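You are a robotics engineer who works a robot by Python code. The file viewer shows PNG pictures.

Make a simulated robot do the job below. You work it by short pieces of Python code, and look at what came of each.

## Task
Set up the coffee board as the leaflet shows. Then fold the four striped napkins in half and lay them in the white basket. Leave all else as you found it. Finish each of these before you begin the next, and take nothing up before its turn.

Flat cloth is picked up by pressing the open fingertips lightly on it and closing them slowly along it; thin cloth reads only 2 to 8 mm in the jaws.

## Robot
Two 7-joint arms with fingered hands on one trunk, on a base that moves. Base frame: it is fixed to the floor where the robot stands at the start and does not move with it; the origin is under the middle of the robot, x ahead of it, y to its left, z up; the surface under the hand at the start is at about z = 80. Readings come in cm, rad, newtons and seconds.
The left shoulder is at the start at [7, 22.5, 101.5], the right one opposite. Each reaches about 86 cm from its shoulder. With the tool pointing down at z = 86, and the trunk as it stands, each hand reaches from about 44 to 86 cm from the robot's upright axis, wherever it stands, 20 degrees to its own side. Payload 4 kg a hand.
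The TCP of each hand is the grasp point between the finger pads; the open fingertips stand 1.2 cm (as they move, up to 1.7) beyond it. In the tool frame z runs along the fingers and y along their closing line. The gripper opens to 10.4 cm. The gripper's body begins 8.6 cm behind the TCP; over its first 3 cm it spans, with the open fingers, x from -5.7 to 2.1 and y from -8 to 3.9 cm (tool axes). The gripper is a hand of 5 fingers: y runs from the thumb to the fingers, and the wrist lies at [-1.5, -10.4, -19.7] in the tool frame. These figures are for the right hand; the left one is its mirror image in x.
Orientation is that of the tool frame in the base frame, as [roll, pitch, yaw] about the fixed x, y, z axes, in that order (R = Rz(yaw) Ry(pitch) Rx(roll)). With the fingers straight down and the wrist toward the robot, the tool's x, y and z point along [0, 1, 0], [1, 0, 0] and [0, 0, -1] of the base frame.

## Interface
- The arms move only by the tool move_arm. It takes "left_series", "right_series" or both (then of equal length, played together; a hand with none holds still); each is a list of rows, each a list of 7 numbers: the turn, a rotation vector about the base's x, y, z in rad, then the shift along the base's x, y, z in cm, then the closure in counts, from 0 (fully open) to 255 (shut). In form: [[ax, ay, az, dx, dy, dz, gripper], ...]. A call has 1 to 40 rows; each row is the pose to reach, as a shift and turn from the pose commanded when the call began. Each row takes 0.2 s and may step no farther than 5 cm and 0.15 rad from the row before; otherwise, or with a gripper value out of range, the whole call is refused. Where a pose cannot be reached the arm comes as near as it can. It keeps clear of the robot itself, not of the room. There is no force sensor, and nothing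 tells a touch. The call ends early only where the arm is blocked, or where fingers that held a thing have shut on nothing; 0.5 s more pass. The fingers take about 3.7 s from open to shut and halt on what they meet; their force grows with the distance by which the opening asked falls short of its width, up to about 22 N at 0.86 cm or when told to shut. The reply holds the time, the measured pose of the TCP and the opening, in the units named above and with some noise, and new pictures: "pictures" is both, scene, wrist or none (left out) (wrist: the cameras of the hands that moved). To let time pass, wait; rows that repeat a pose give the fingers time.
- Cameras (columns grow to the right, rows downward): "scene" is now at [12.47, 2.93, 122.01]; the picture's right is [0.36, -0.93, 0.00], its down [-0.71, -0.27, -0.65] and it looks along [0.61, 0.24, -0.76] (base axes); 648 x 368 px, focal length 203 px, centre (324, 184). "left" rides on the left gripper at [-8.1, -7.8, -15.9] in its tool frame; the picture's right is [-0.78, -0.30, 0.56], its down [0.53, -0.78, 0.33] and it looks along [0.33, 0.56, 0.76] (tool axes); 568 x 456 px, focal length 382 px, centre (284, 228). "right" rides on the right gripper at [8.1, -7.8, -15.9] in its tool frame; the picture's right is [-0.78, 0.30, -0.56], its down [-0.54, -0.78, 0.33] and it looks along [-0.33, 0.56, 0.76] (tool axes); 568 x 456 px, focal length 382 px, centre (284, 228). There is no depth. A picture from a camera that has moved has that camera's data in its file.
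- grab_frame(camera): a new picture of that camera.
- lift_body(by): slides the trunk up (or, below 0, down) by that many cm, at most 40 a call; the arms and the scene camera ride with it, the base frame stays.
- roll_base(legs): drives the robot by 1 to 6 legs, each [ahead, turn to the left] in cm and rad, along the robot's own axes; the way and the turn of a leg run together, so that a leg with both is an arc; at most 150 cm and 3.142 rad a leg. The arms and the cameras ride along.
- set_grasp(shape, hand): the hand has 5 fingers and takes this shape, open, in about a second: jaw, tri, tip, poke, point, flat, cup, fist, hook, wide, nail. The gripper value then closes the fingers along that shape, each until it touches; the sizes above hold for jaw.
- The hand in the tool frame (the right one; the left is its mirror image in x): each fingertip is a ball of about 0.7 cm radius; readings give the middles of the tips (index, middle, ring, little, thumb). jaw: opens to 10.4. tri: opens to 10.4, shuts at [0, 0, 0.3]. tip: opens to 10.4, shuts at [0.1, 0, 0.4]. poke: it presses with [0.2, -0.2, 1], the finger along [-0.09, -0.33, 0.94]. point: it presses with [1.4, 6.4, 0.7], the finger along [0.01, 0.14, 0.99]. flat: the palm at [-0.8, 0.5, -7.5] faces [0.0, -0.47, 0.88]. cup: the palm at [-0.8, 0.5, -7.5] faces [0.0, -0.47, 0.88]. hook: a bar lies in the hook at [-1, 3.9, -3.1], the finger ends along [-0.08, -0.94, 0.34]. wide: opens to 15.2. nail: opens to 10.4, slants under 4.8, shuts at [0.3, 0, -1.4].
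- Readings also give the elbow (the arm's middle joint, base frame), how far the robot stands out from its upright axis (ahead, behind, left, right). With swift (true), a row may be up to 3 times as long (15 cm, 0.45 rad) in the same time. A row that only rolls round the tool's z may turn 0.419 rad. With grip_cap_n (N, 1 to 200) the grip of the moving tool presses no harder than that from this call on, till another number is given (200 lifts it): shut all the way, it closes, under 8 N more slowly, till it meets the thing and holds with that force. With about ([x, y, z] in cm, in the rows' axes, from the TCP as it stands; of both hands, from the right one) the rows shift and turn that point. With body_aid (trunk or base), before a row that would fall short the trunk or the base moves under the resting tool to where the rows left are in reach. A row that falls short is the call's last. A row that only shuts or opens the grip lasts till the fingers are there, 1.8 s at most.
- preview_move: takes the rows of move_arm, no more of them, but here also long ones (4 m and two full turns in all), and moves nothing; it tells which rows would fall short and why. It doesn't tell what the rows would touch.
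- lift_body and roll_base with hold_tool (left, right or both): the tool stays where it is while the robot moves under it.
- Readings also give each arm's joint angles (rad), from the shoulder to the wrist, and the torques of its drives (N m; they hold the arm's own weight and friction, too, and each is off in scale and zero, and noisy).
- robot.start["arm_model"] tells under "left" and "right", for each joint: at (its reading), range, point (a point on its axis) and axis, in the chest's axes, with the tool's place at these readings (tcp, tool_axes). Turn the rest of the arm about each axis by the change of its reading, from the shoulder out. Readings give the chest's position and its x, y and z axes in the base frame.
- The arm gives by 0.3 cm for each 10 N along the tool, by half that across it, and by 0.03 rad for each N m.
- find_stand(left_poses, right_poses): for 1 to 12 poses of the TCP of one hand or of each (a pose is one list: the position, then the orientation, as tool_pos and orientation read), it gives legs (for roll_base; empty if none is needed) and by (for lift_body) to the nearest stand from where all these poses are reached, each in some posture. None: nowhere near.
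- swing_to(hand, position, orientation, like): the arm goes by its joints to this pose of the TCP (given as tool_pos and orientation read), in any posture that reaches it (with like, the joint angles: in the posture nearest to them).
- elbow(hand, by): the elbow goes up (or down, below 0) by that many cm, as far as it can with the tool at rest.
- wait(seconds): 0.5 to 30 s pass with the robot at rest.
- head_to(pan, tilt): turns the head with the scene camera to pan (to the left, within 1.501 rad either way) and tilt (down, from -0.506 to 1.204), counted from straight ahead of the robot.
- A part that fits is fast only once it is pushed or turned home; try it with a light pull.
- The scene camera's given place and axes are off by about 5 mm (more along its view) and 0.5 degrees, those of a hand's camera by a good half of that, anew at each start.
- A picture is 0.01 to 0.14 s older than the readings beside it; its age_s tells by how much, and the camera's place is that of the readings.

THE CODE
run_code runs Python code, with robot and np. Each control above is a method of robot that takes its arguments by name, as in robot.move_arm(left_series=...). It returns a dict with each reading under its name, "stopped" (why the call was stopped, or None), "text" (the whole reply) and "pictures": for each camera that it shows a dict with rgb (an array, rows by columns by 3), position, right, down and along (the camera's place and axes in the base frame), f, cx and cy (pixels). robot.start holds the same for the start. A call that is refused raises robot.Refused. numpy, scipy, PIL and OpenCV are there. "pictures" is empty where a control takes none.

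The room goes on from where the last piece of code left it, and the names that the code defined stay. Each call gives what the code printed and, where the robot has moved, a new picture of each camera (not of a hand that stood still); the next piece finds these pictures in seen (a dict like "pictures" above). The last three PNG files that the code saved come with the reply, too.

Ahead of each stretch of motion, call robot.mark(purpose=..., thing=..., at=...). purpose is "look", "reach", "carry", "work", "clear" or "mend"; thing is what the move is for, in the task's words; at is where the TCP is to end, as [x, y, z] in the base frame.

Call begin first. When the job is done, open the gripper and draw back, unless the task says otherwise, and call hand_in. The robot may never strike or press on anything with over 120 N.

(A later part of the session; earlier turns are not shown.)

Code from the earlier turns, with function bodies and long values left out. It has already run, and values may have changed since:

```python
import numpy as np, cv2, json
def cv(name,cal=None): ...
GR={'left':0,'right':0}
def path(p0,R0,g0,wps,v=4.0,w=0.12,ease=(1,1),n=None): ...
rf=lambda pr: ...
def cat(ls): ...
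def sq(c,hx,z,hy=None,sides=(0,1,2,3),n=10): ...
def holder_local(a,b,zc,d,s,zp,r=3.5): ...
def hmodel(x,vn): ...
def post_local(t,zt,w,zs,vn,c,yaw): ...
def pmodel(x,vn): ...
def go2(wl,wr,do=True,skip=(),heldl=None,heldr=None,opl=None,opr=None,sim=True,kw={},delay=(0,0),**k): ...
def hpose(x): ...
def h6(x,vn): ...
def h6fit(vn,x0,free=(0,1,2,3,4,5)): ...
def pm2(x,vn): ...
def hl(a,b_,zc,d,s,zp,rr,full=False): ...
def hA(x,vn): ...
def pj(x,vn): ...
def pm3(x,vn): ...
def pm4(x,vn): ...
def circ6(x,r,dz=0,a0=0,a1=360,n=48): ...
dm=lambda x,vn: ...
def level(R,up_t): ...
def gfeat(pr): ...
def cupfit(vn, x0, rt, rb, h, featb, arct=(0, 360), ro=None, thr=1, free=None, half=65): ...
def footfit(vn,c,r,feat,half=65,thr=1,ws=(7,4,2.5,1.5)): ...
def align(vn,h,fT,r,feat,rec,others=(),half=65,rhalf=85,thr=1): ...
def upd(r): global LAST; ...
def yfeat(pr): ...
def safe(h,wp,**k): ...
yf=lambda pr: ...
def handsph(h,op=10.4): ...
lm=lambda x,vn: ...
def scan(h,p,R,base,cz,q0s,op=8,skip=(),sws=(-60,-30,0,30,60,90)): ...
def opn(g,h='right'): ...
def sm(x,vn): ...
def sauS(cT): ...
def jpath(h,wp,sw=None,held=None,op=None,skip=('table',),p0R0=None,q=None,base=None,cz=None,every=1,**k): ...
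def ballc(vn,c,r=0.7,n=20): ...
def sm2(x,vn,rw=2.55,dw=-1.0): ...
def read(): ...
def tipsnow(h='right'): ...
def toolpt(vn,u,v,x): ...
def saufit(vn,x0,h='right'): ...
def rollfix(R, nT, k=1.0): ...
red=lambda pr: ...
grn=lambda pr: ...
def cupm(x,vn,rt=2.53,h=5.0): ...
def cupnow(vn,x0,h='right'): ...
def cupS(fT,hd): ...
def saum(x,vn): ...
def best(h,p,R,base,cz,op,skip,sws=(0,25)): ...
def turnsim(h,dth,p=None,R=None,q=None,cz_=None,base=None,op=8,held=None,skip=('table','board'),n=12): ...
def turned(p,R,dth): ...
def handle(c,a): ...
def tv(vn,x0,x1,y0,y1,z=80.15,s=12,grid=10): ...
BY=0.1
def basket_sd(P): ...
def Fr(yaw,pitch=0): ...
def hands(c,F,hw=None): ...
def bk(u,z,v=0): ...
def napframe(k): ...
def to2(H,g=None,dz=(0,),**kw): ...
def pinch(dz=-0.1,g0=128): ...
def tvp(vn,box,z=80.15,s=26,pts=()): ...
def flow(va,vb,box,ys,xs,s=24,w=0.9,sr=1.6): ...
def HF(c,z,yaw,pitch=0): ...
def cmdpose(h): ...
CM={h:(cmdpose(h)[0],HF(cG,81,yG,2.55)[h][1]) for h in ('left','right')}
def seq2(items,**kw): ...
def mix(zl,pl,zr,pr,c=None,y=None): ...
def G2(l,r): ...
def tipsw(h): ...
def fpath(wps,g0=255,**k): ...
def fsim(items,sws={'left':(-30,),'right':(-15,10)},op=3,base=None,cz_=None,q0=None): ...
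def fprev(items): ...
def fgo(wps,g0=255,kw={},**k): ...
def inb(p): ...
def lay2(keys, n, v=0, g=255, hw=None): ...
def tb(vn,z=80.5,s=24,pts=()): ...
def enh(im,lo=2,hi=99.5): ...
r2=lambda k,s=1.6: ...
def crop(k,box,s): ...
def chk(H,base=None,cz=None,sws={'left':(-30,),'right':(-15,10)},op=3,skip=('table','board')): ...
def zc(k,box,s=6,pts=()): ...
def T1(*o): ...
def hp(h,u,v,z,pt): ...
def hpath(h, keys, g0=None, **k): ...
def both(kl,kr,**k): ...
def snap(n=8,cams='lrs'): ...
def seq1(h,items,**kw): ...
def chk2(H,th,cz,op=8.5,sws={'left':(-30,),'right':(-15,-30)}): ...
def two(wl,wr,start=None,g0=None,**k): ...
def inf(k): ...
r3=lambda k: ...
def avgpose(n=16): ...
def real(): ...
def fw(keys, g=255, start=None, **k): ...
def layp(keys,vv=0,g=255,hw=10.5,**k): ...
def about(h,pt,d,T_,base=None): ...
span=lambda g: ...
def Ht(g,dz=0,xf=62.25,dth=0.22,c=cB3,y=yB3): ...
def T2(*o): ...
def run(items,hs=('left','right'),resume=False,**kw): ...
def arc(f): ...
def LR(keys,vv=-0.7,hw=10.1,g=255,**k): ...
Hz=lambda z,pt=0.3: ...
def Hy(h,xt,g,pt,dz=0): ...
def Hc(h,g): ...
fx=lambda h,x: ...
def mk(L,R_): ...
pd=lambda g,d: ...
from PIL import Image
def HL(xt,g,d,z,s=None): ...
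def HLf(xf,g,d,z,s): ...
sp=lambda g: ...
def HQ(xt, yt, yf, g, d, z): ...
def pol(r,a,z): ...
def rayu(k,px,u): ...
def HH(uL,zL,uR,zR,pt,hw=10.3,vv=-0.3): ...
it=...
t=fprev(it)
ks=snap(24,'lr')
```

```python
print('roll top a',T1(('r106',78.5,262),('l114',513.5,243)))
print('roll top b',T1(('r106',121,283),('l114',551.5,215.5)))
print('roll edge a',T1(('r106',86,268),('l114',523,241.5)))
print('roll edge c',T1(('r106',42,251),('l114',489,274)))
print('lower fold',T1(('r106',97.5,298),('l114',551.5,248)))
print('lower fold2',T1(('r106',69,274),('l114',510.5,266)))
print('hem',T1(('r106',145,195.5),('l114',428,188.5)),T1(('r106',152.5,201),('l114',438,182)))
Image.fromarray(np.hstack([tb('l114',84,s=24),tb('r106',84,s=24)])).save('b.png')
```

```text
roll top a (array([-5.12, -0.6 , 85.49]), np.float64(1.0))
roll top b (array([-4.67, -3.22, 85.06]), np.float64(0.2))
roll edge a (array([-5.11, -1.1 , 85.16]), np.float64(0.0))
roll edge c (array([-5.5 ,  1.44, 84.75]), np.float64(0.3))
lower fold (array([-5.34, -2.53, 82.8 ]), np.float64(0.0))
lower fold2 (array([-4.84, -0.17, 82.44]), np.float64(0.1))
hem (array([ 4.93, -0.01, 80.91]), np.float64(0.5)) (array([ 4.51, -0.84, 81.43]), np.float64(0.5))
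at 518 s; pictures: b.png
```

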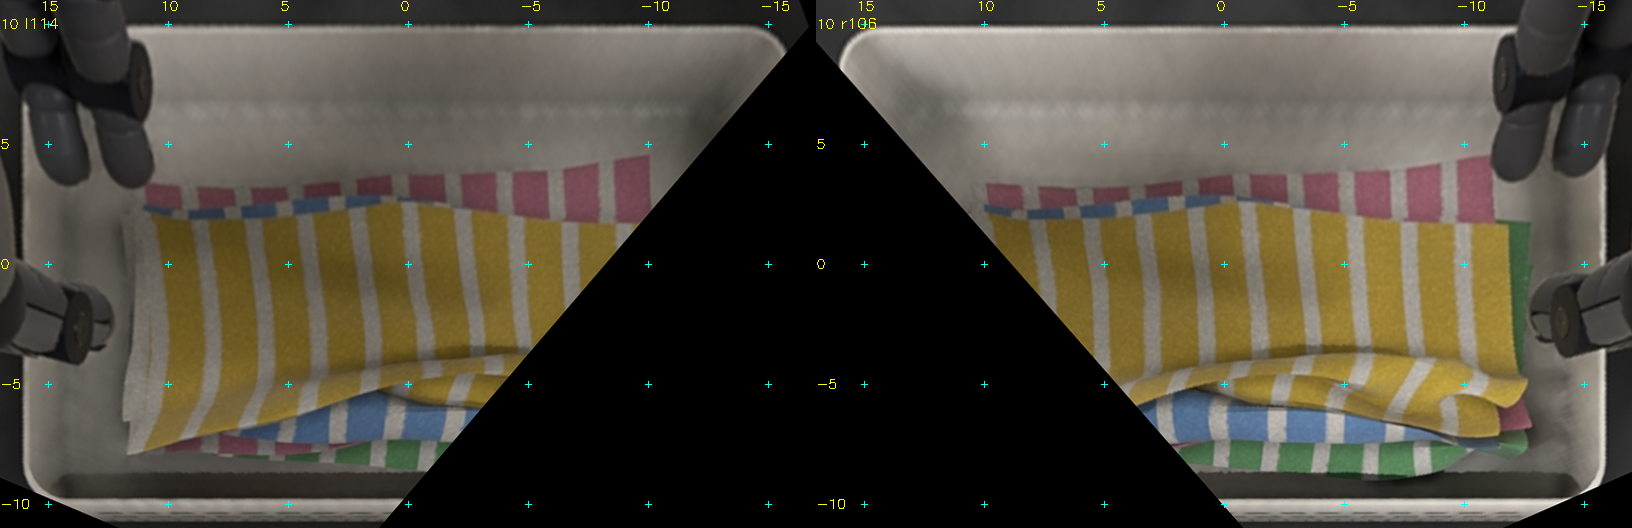

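```python
pl=(np.array([62.,52,103]),hands([0,0,0],Fr(0.0,10))['left'][1])
kr=[(*hp('right',-2.6,-5.0,89.5,5),245),(*hp('right',-1.9,-3.2,85.6,3),255)]
kl=[(*hp('left',-4.5,17,97.5,9),170),(*pl,120)]
A=two(kl,kr,v=3.0,w=0.08)
P1=A[-1][0]
B=[({'left':P1['left'],'right':hp('right',u,-3.2,z,pt)},{'left':int(gl),'right':255}) for (u,z,pt),gl in zip([(-2.4,85.2,3),(-3.1,85.0,2.5),(-3.9,84.85,2),(-4.7,84.7,2),(-5.4,84.5,2),(-5.9,84.35,2),(-6.1,84.25,2)],np.linspace(105,15,7))]
C=[({'left':P1['left'],'right':hp('right',u,-3.2-dv,z,pt)},{'left':0,'right':g}) for u,z,pt,dv,g in [(-6.15,84.8,2,0,255),(-6.1,86,2.5,0,255),(-5.8,88,4,0.4,245),(-5.2,90.5,6,1.2,230),(-4.7,92.4,7.5,2,215),(-4.5,93.2,8,2.4,205)]]
PAT=A+B+C;print(len(A),len(PAT),fprev(PAT))
fsim(PAT,sws={'left':(-30,-10),'right':(-20,0)},op=1);fsim(PAT[1:],sws={'left':(),'right':(-20,0)},op=1)
```

```text
9 22 every row is in reach
left -30 n 22 err 0.0 q4 1.28 1.83 [(9.0, 'holder', 47, 0), (9.3, 'basket', 30, 0), (9.4, 'dripB', 47, 0), (12.3, 'post', 47, 2)]
left -10 n 22 err 0.0 q4 1.28 1.83 [(9.0, 'holder', 47, 0), (9.3, 'basket', 30, 0), (9.4, 'dripB', 47, 0), (12.3, 'post', 47, 2)]
right -20 n 22 err 0.0 q4 1.22 1.46 [(1.4, 'basket', 29, 14), (2.3, 'holder', 53, 14), (2.9, 'dripB', 54, 14), (6.7, 'leaflet', 18, 0)]
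right 0 n 22 err 0.0 q4 1.22 1.46 [(1.4, 'basket', 29, 14), (3.0, 'holder', 52, 14), (4.4, 'dripB', 53, 14), (6.7, 'leaflet', 18, 0)]
right -20 n 21 err 0.0 q4 1.23 1.46 [(1.1, 'basket', 29, 14), (2.2, 'holder', 53, 14), (2.9, 'dripB', 54, 14), (7.5, 'leaflet', 18, 0)]
right 0 n 21 err 0.0 q4 1.23 1.46 [(1.1, 'basket', 29, 14), (2.9, 'holder', 52, 14), (4.3, 'dripB', 53, 14), (7.5, 'leaflet', 18, 0)]
at 518 s; pictures: scene
```

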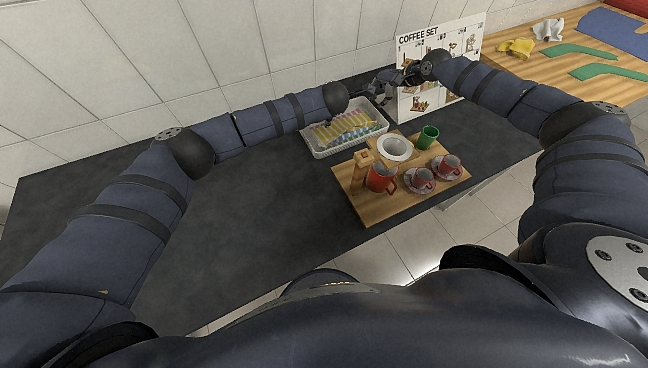

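```python
def hq(u,v,z,pt,yw): return (bk(u,z,v),hands([0,0,0],Fr(BY+yw,pt))['right'][1])
def mkpat(yw,dp,vv=-3.4):
    kr=[(*hq(-2.6,-5.0,89.5,5+dp*0.7,yw*0.7),245),(*hq(-1.9,vv,85.6,3+dp,yw),255)]
    A=two(kl,kr,v=3.0,w=0.08);P1=A[-1][0]
    B=[({'left':P1['left'],'right':hq(u,vv,z,pt+dp,yw)},{'left':int(gl),'right':255}) for (u,z,pt),gl in zip([(-2.4,85.2,3),(-3.1,85.0,2.5),(-3.9,84.85,2),(-4.7,84.7,2),(-5.4,84.5,2),(-5.9,84.35,2),(-6.1,84.25,2)],np.linspace(105,15,7))]
    C=[({'left':P1['left'],'right':hq(u,vv-dv,z,pt+dp,yw)},{'left':0,'right':g}) for u,z,pt,dv,g in [(-6.15,84.8,2,0,255),(-6.1,86,2.5,0,255),(-5.8,88,4,0.4,245),(-5.2,90.5,6,1.2,230),(-4.7,92.4,7.5,2,215),(-4.5,93.2,8,2.4,205)]]
    return A+B+C
for yw,dp in ((0.25,0),(0.25,-4),(0.45,-3)):
    PAT=mkpat(yw,dp);print(yw,dp,len(PAT),fprev(PAT));fsim(PAT[1:],sws={'left':(),'right':(-20,0)},op=1)
```

```text
0.25 0 22 every row is in reach
right -20 n 21 err 0.0 q4 1.08 1.32 [(1.2, 'basket', 29, 14), (3.4, 'holder', 47, 14), (3.8, 'dripB', 47, 14), (7.6, 'leaflet', 18, 0)]
right 0 n 21 err 0.0 q4 1.08 1.32 [(1.2, 'basket', 29, 14), (3.4, 'holder', 47, 14), (3.8, 'dripB', 47, 14), (7.6, 'leaflet', 18, 0)]
0.25 -4 22 every row is in reach
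right -20 n 21 err 0.0 q4 1.03 1.29 [(1.4, 'basket', 29, 14), (4.3, 'holder', 53, 14), (4.7, 'dripB', 55, 12), (7.6, 'leaflet', 18, 0)]
right 0 n 21 err 0.0 q4 1.03 1.29 [(1.4, 'basket', 29, 14), (4.7, 'holder', 47, 14), (5.1, 'dripB', 47, 14), (7.6, 'leaflet', 18, 0)]
0.45 -3 22 every row is in reach
right -20 n 21 err 0.0 q4 0.9 1.28 [(1.5, 'basket', 29, 14), (3.8, 'holder', 47, 14), (4.7, 'dripB', 47, 14), (7.6, 'leaflet', 18, 0)]
right 0 n 21 err 0.0 q4 0.9 1.28 [(1.5, 'basket', 29, 14), (3.8, 'holder', 47, 14), (4.7, 'dripB', 47, 14), (7.6, 'leaflet', 18, 0)]
at 518 s; pictures: scene
```

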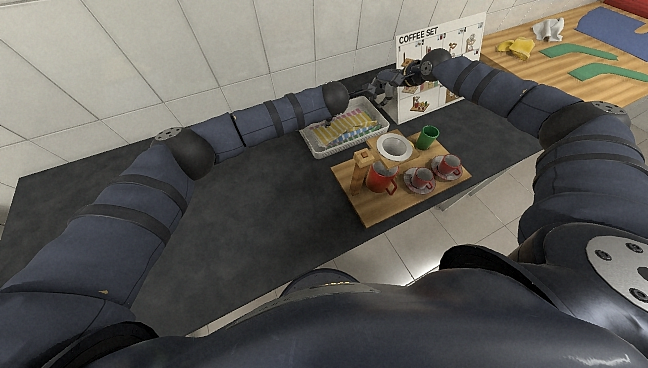

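```python
PAT=mkpat(0.25,-4)
robot.mark(purpose='work',thing='yellow striped napkin',at=[float(x) for x in np.round(bk(-6.1,84.25,-3.4),1)])
run(PAT,resume=True);real()
ks=snap(16,'rs')
Image.fromarray(r2(ks[0],2.2)).save('a.png')
Image.fromarray(np.vstack([tb('r106',83),tb(ks[0],83)])).save('b.png')
Image.fromarray(zc(ks[1],(280,70,480,210),7)).save('c.png')
```

```text
NOTE ["left joints allow a turn about the tool's z of: [3.665, -2.094]", "right joints allow a turn about the tool's z of: [2.618, -0.873]"]
w [10.24, 2.07] off [array([-0.03, -0.02, -0.06]), array([ 0.05,  0.01, -0.01])] t 523.2
left sw -11 [ 1.39  0.52 -1.37  1.83  0.67 -1.45  1.35] [(20.5, 'holder', 47), (21.1, 'post', 47), (21.5, 'basket', 5)]
right sw -4 [ 1.29  0.87 -1.39  1.26  1.7  -0.81 -0.33] [(8.6, 'basket', 30), (9.4, 'holder', 47), (10.0, 'dripB', 47)]
['r107', 's79']
at 523 s; pictures: scene, right, left, a.png, b.png, c.png
```

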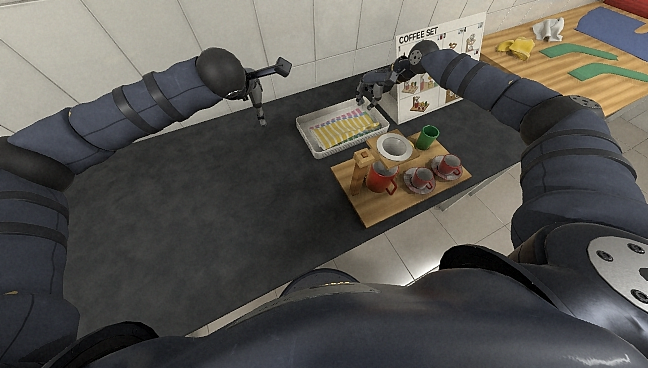

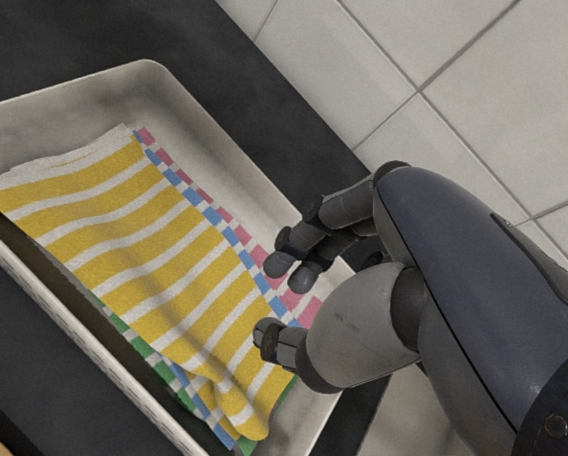

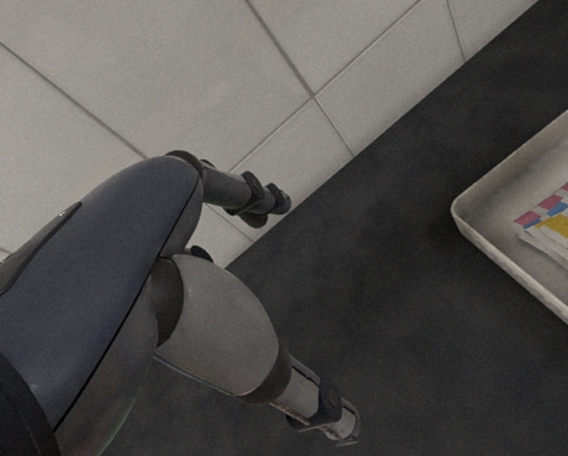

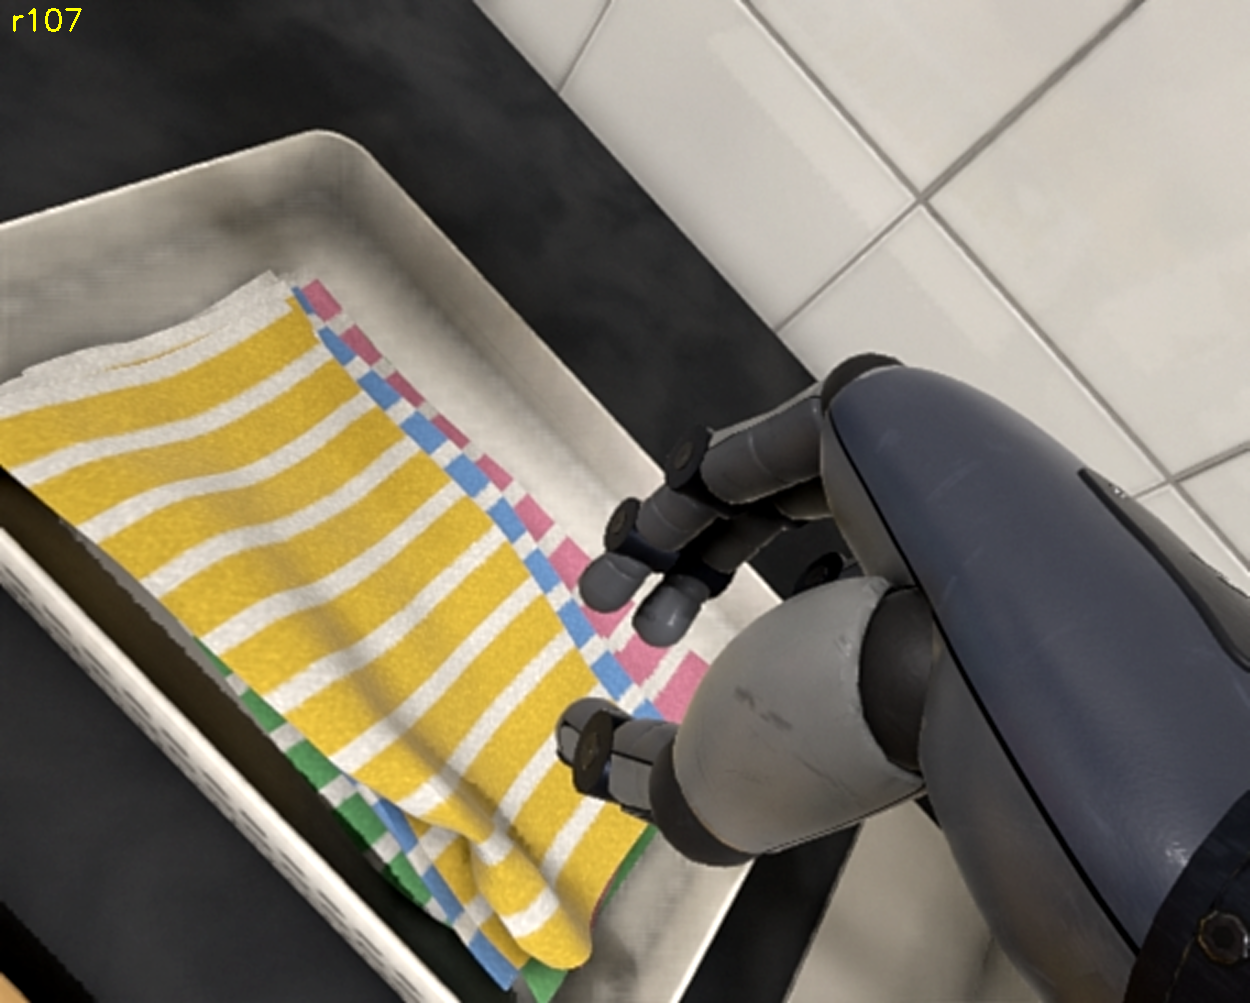

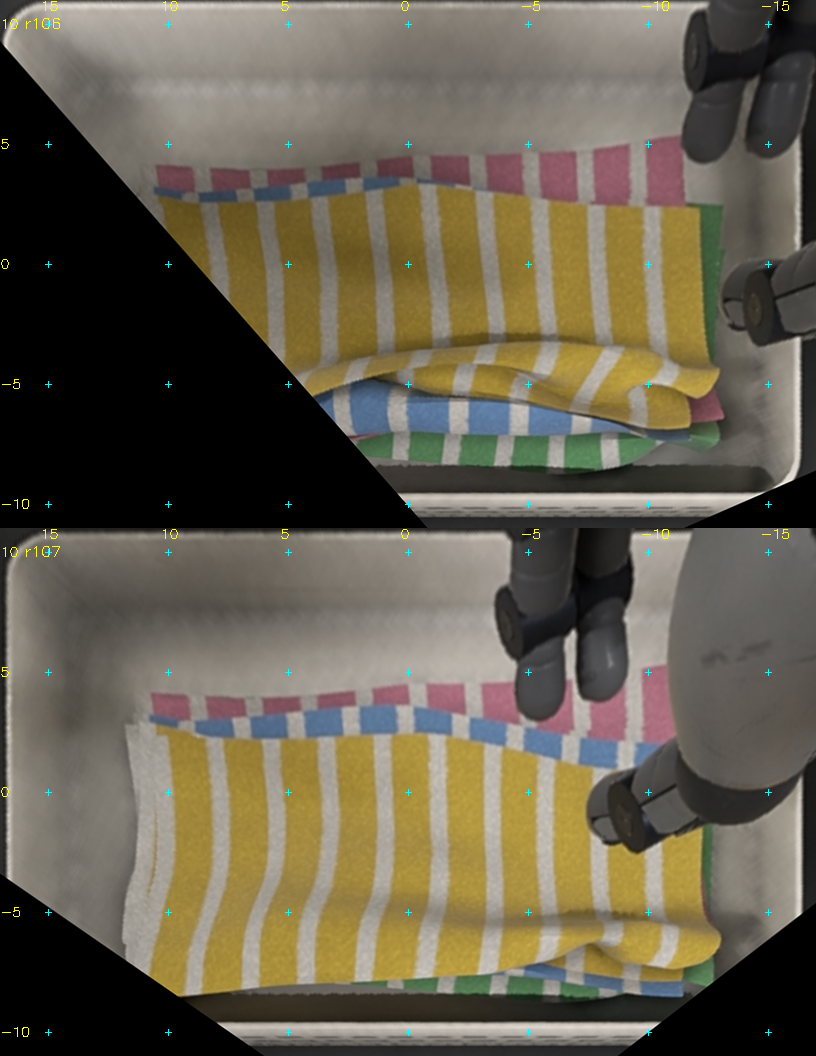

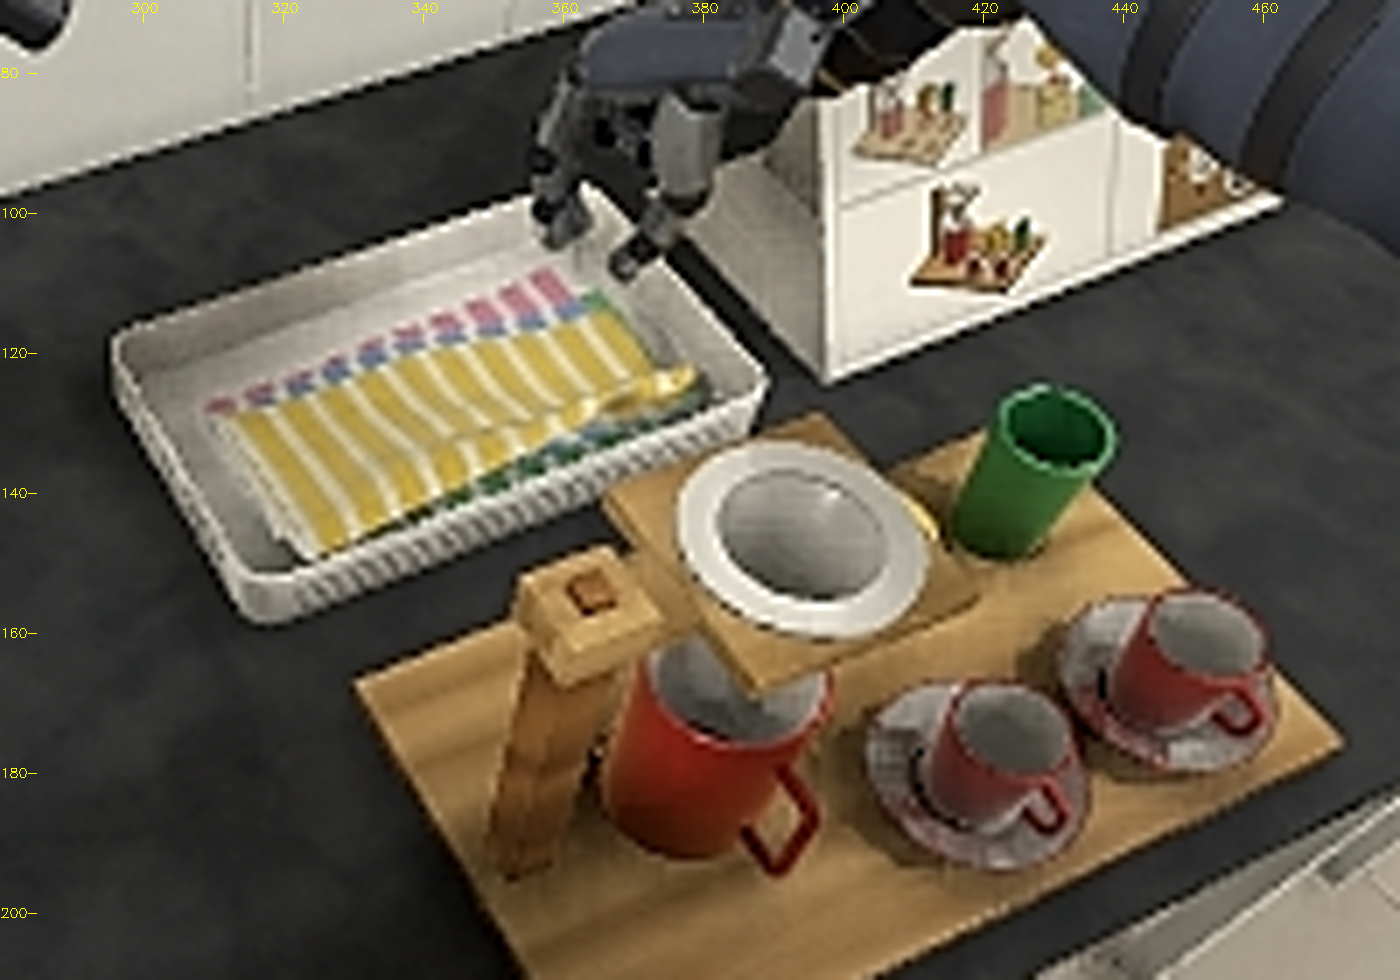

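```python
pr=(np.array([60.,18,112]),hands([0,0,0],Fr(0.15,14))['right'][1])
tr=path(*CM['right'],GR['right'],[(CM['right'][0]+[0,0,8],hands([0,0,0],Fr(0.28,8))['right'][1],120),(*pr,0)],v=2.2,w=0.06)
it=[({'left':CM['left'],'right':(a[0],a[1])},{'left':0,'right':int(round(a[2]))}) for a in tr]
t=fprev(it);print(len(it),t);fsim(it,sws={'left':(),'right':(-30,-4,15)},op=10)
if 'every row' in t:
    robot.mark(purpose='clear',thing='white basket',at=[60,18,112])
    run(it,hs=('right',));real()
    ks=snap(16,'rs')
    Image.fromarray(r2(ks[0],2.2)).save('a.png')
    Image.fromarray(zc(ks[1],(280,70,480,240),6.5)).save('b.png')
    Image.fromarray(r2(ks[1],2.4)).save('c.png')
```

```text
11 every row is in reach
right -30 n 11 err 0.0 q4 1.28 1.64 [(8.7, 'basket', 30, 0), (8.9, 'holder', 57, 0), (9.6, 'dripB', 56, 0), (11.8, 'leaflet', 18, 2)]
right -4 n 11 err 0.0 q4 1.28 1.64 [(8.7, 'basket', 30, 0), (9.9, 'holder', 47, 0), (10.3, 'yellowB', 30, 0), (11.8, 'leaflet', 18, 2)]
right 15 n 11 err 0.0 q4 1.28 1.64 [(8.7, 'basket', 30, 0), (9.9, 'holder', 47, 0), (10.3, 'yellowB', 30, 0), (11.8, 'leaflet', 18, 2)]
NOTE ["right joints allow a turn about the tool's z of: [3.142, -1.92]"]
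w [10.24, 9.82] off [array([ 0.01, -0.04,  0.03])] t 526.0
left sw -11 [ 1.39  0.52 -1.37  1.83  0.67 -1.45  1.35] [(20.5, 'holder', 47), (21.1, 'post', 47), (21.5, 'basket', 5)]
right sw -10 [ 1.55  1.07 -1.32  1.63  1.5  -0.92  0.18] [(17.2, 'holder', 30), (18.4, 'dripB', 30), (18.4, 'leaflet', 20)]
['r108', 's80']
at 526 s; pictures: scene, right, a.png, b.png, c.png
```

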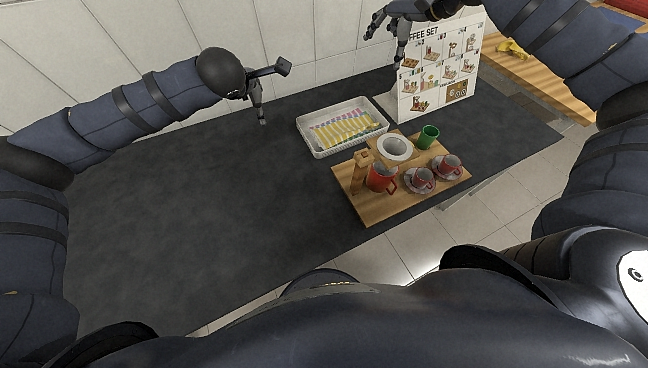

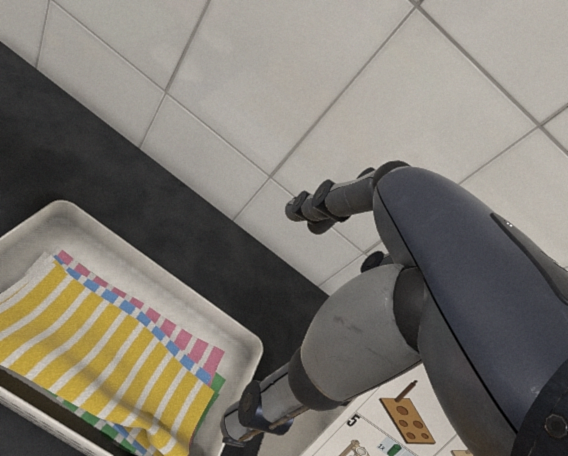

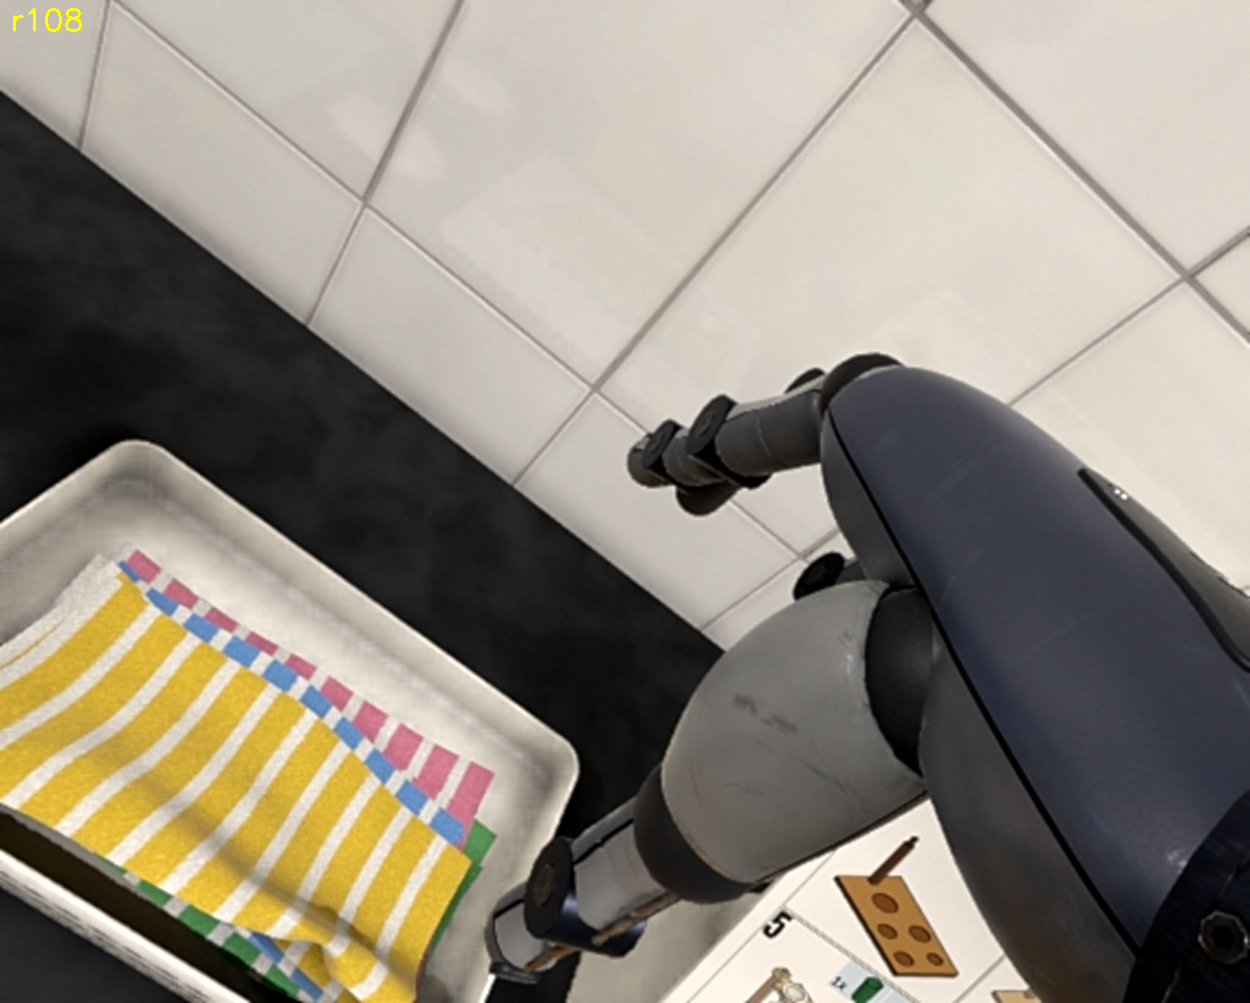

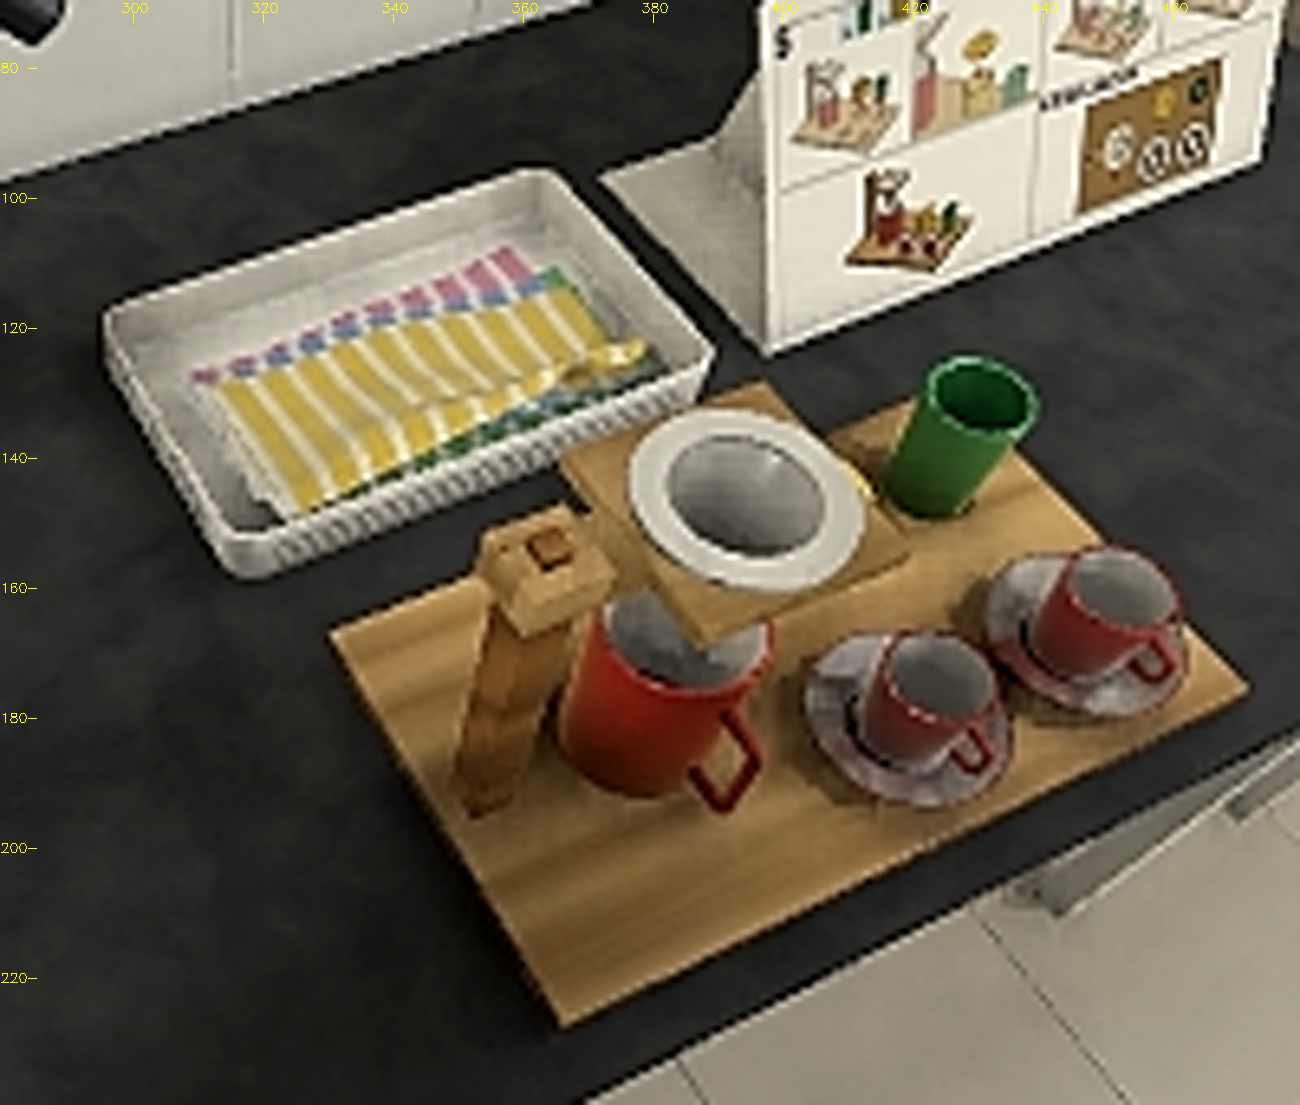

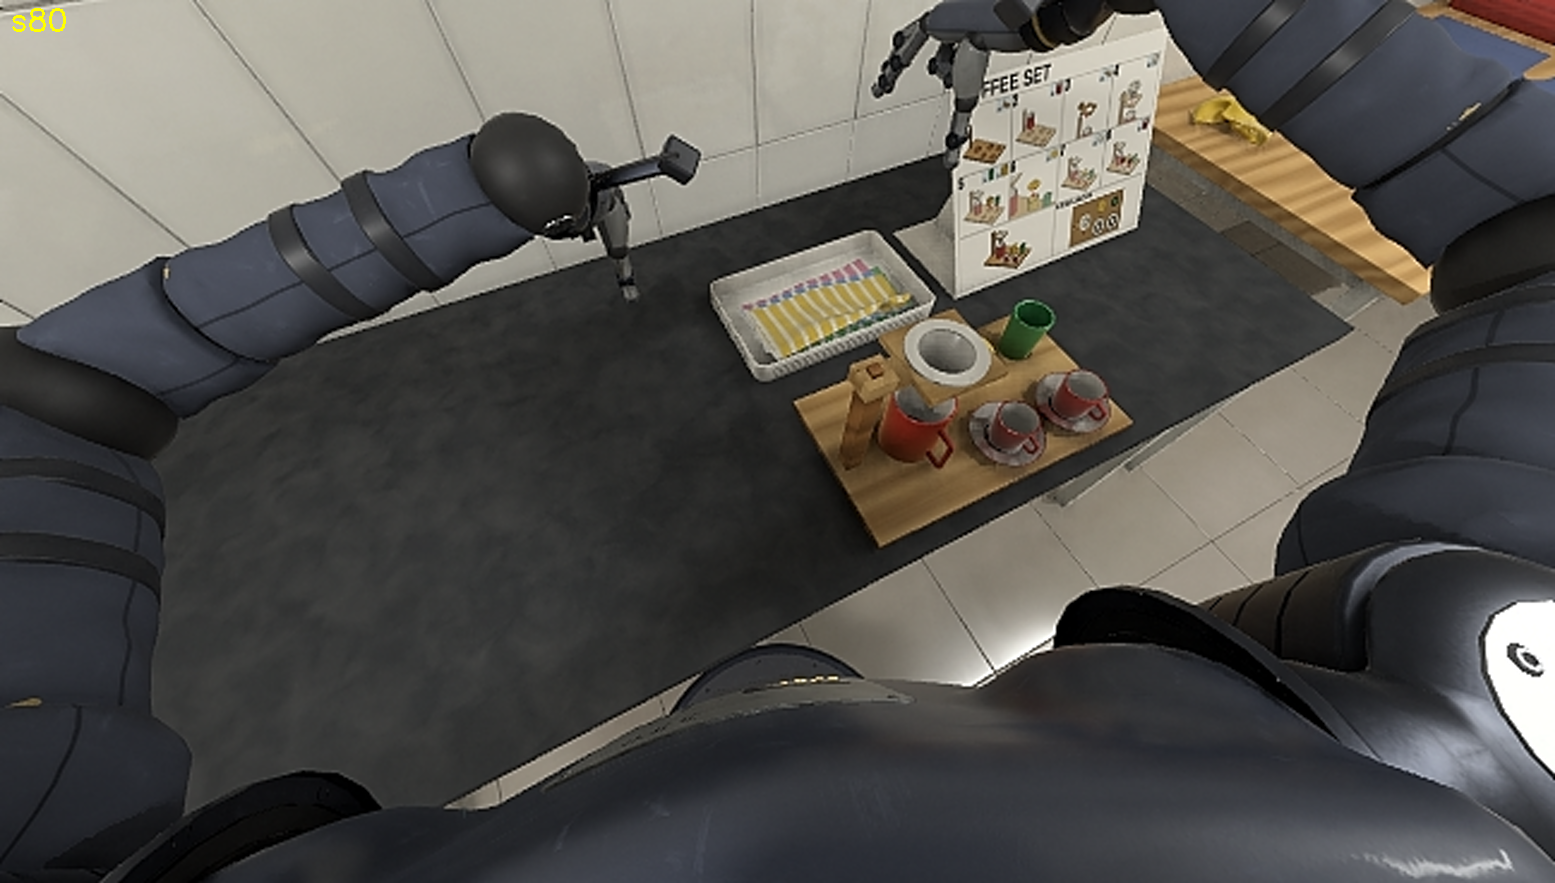

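Request:
hand_in()

```text
Handed in.
```

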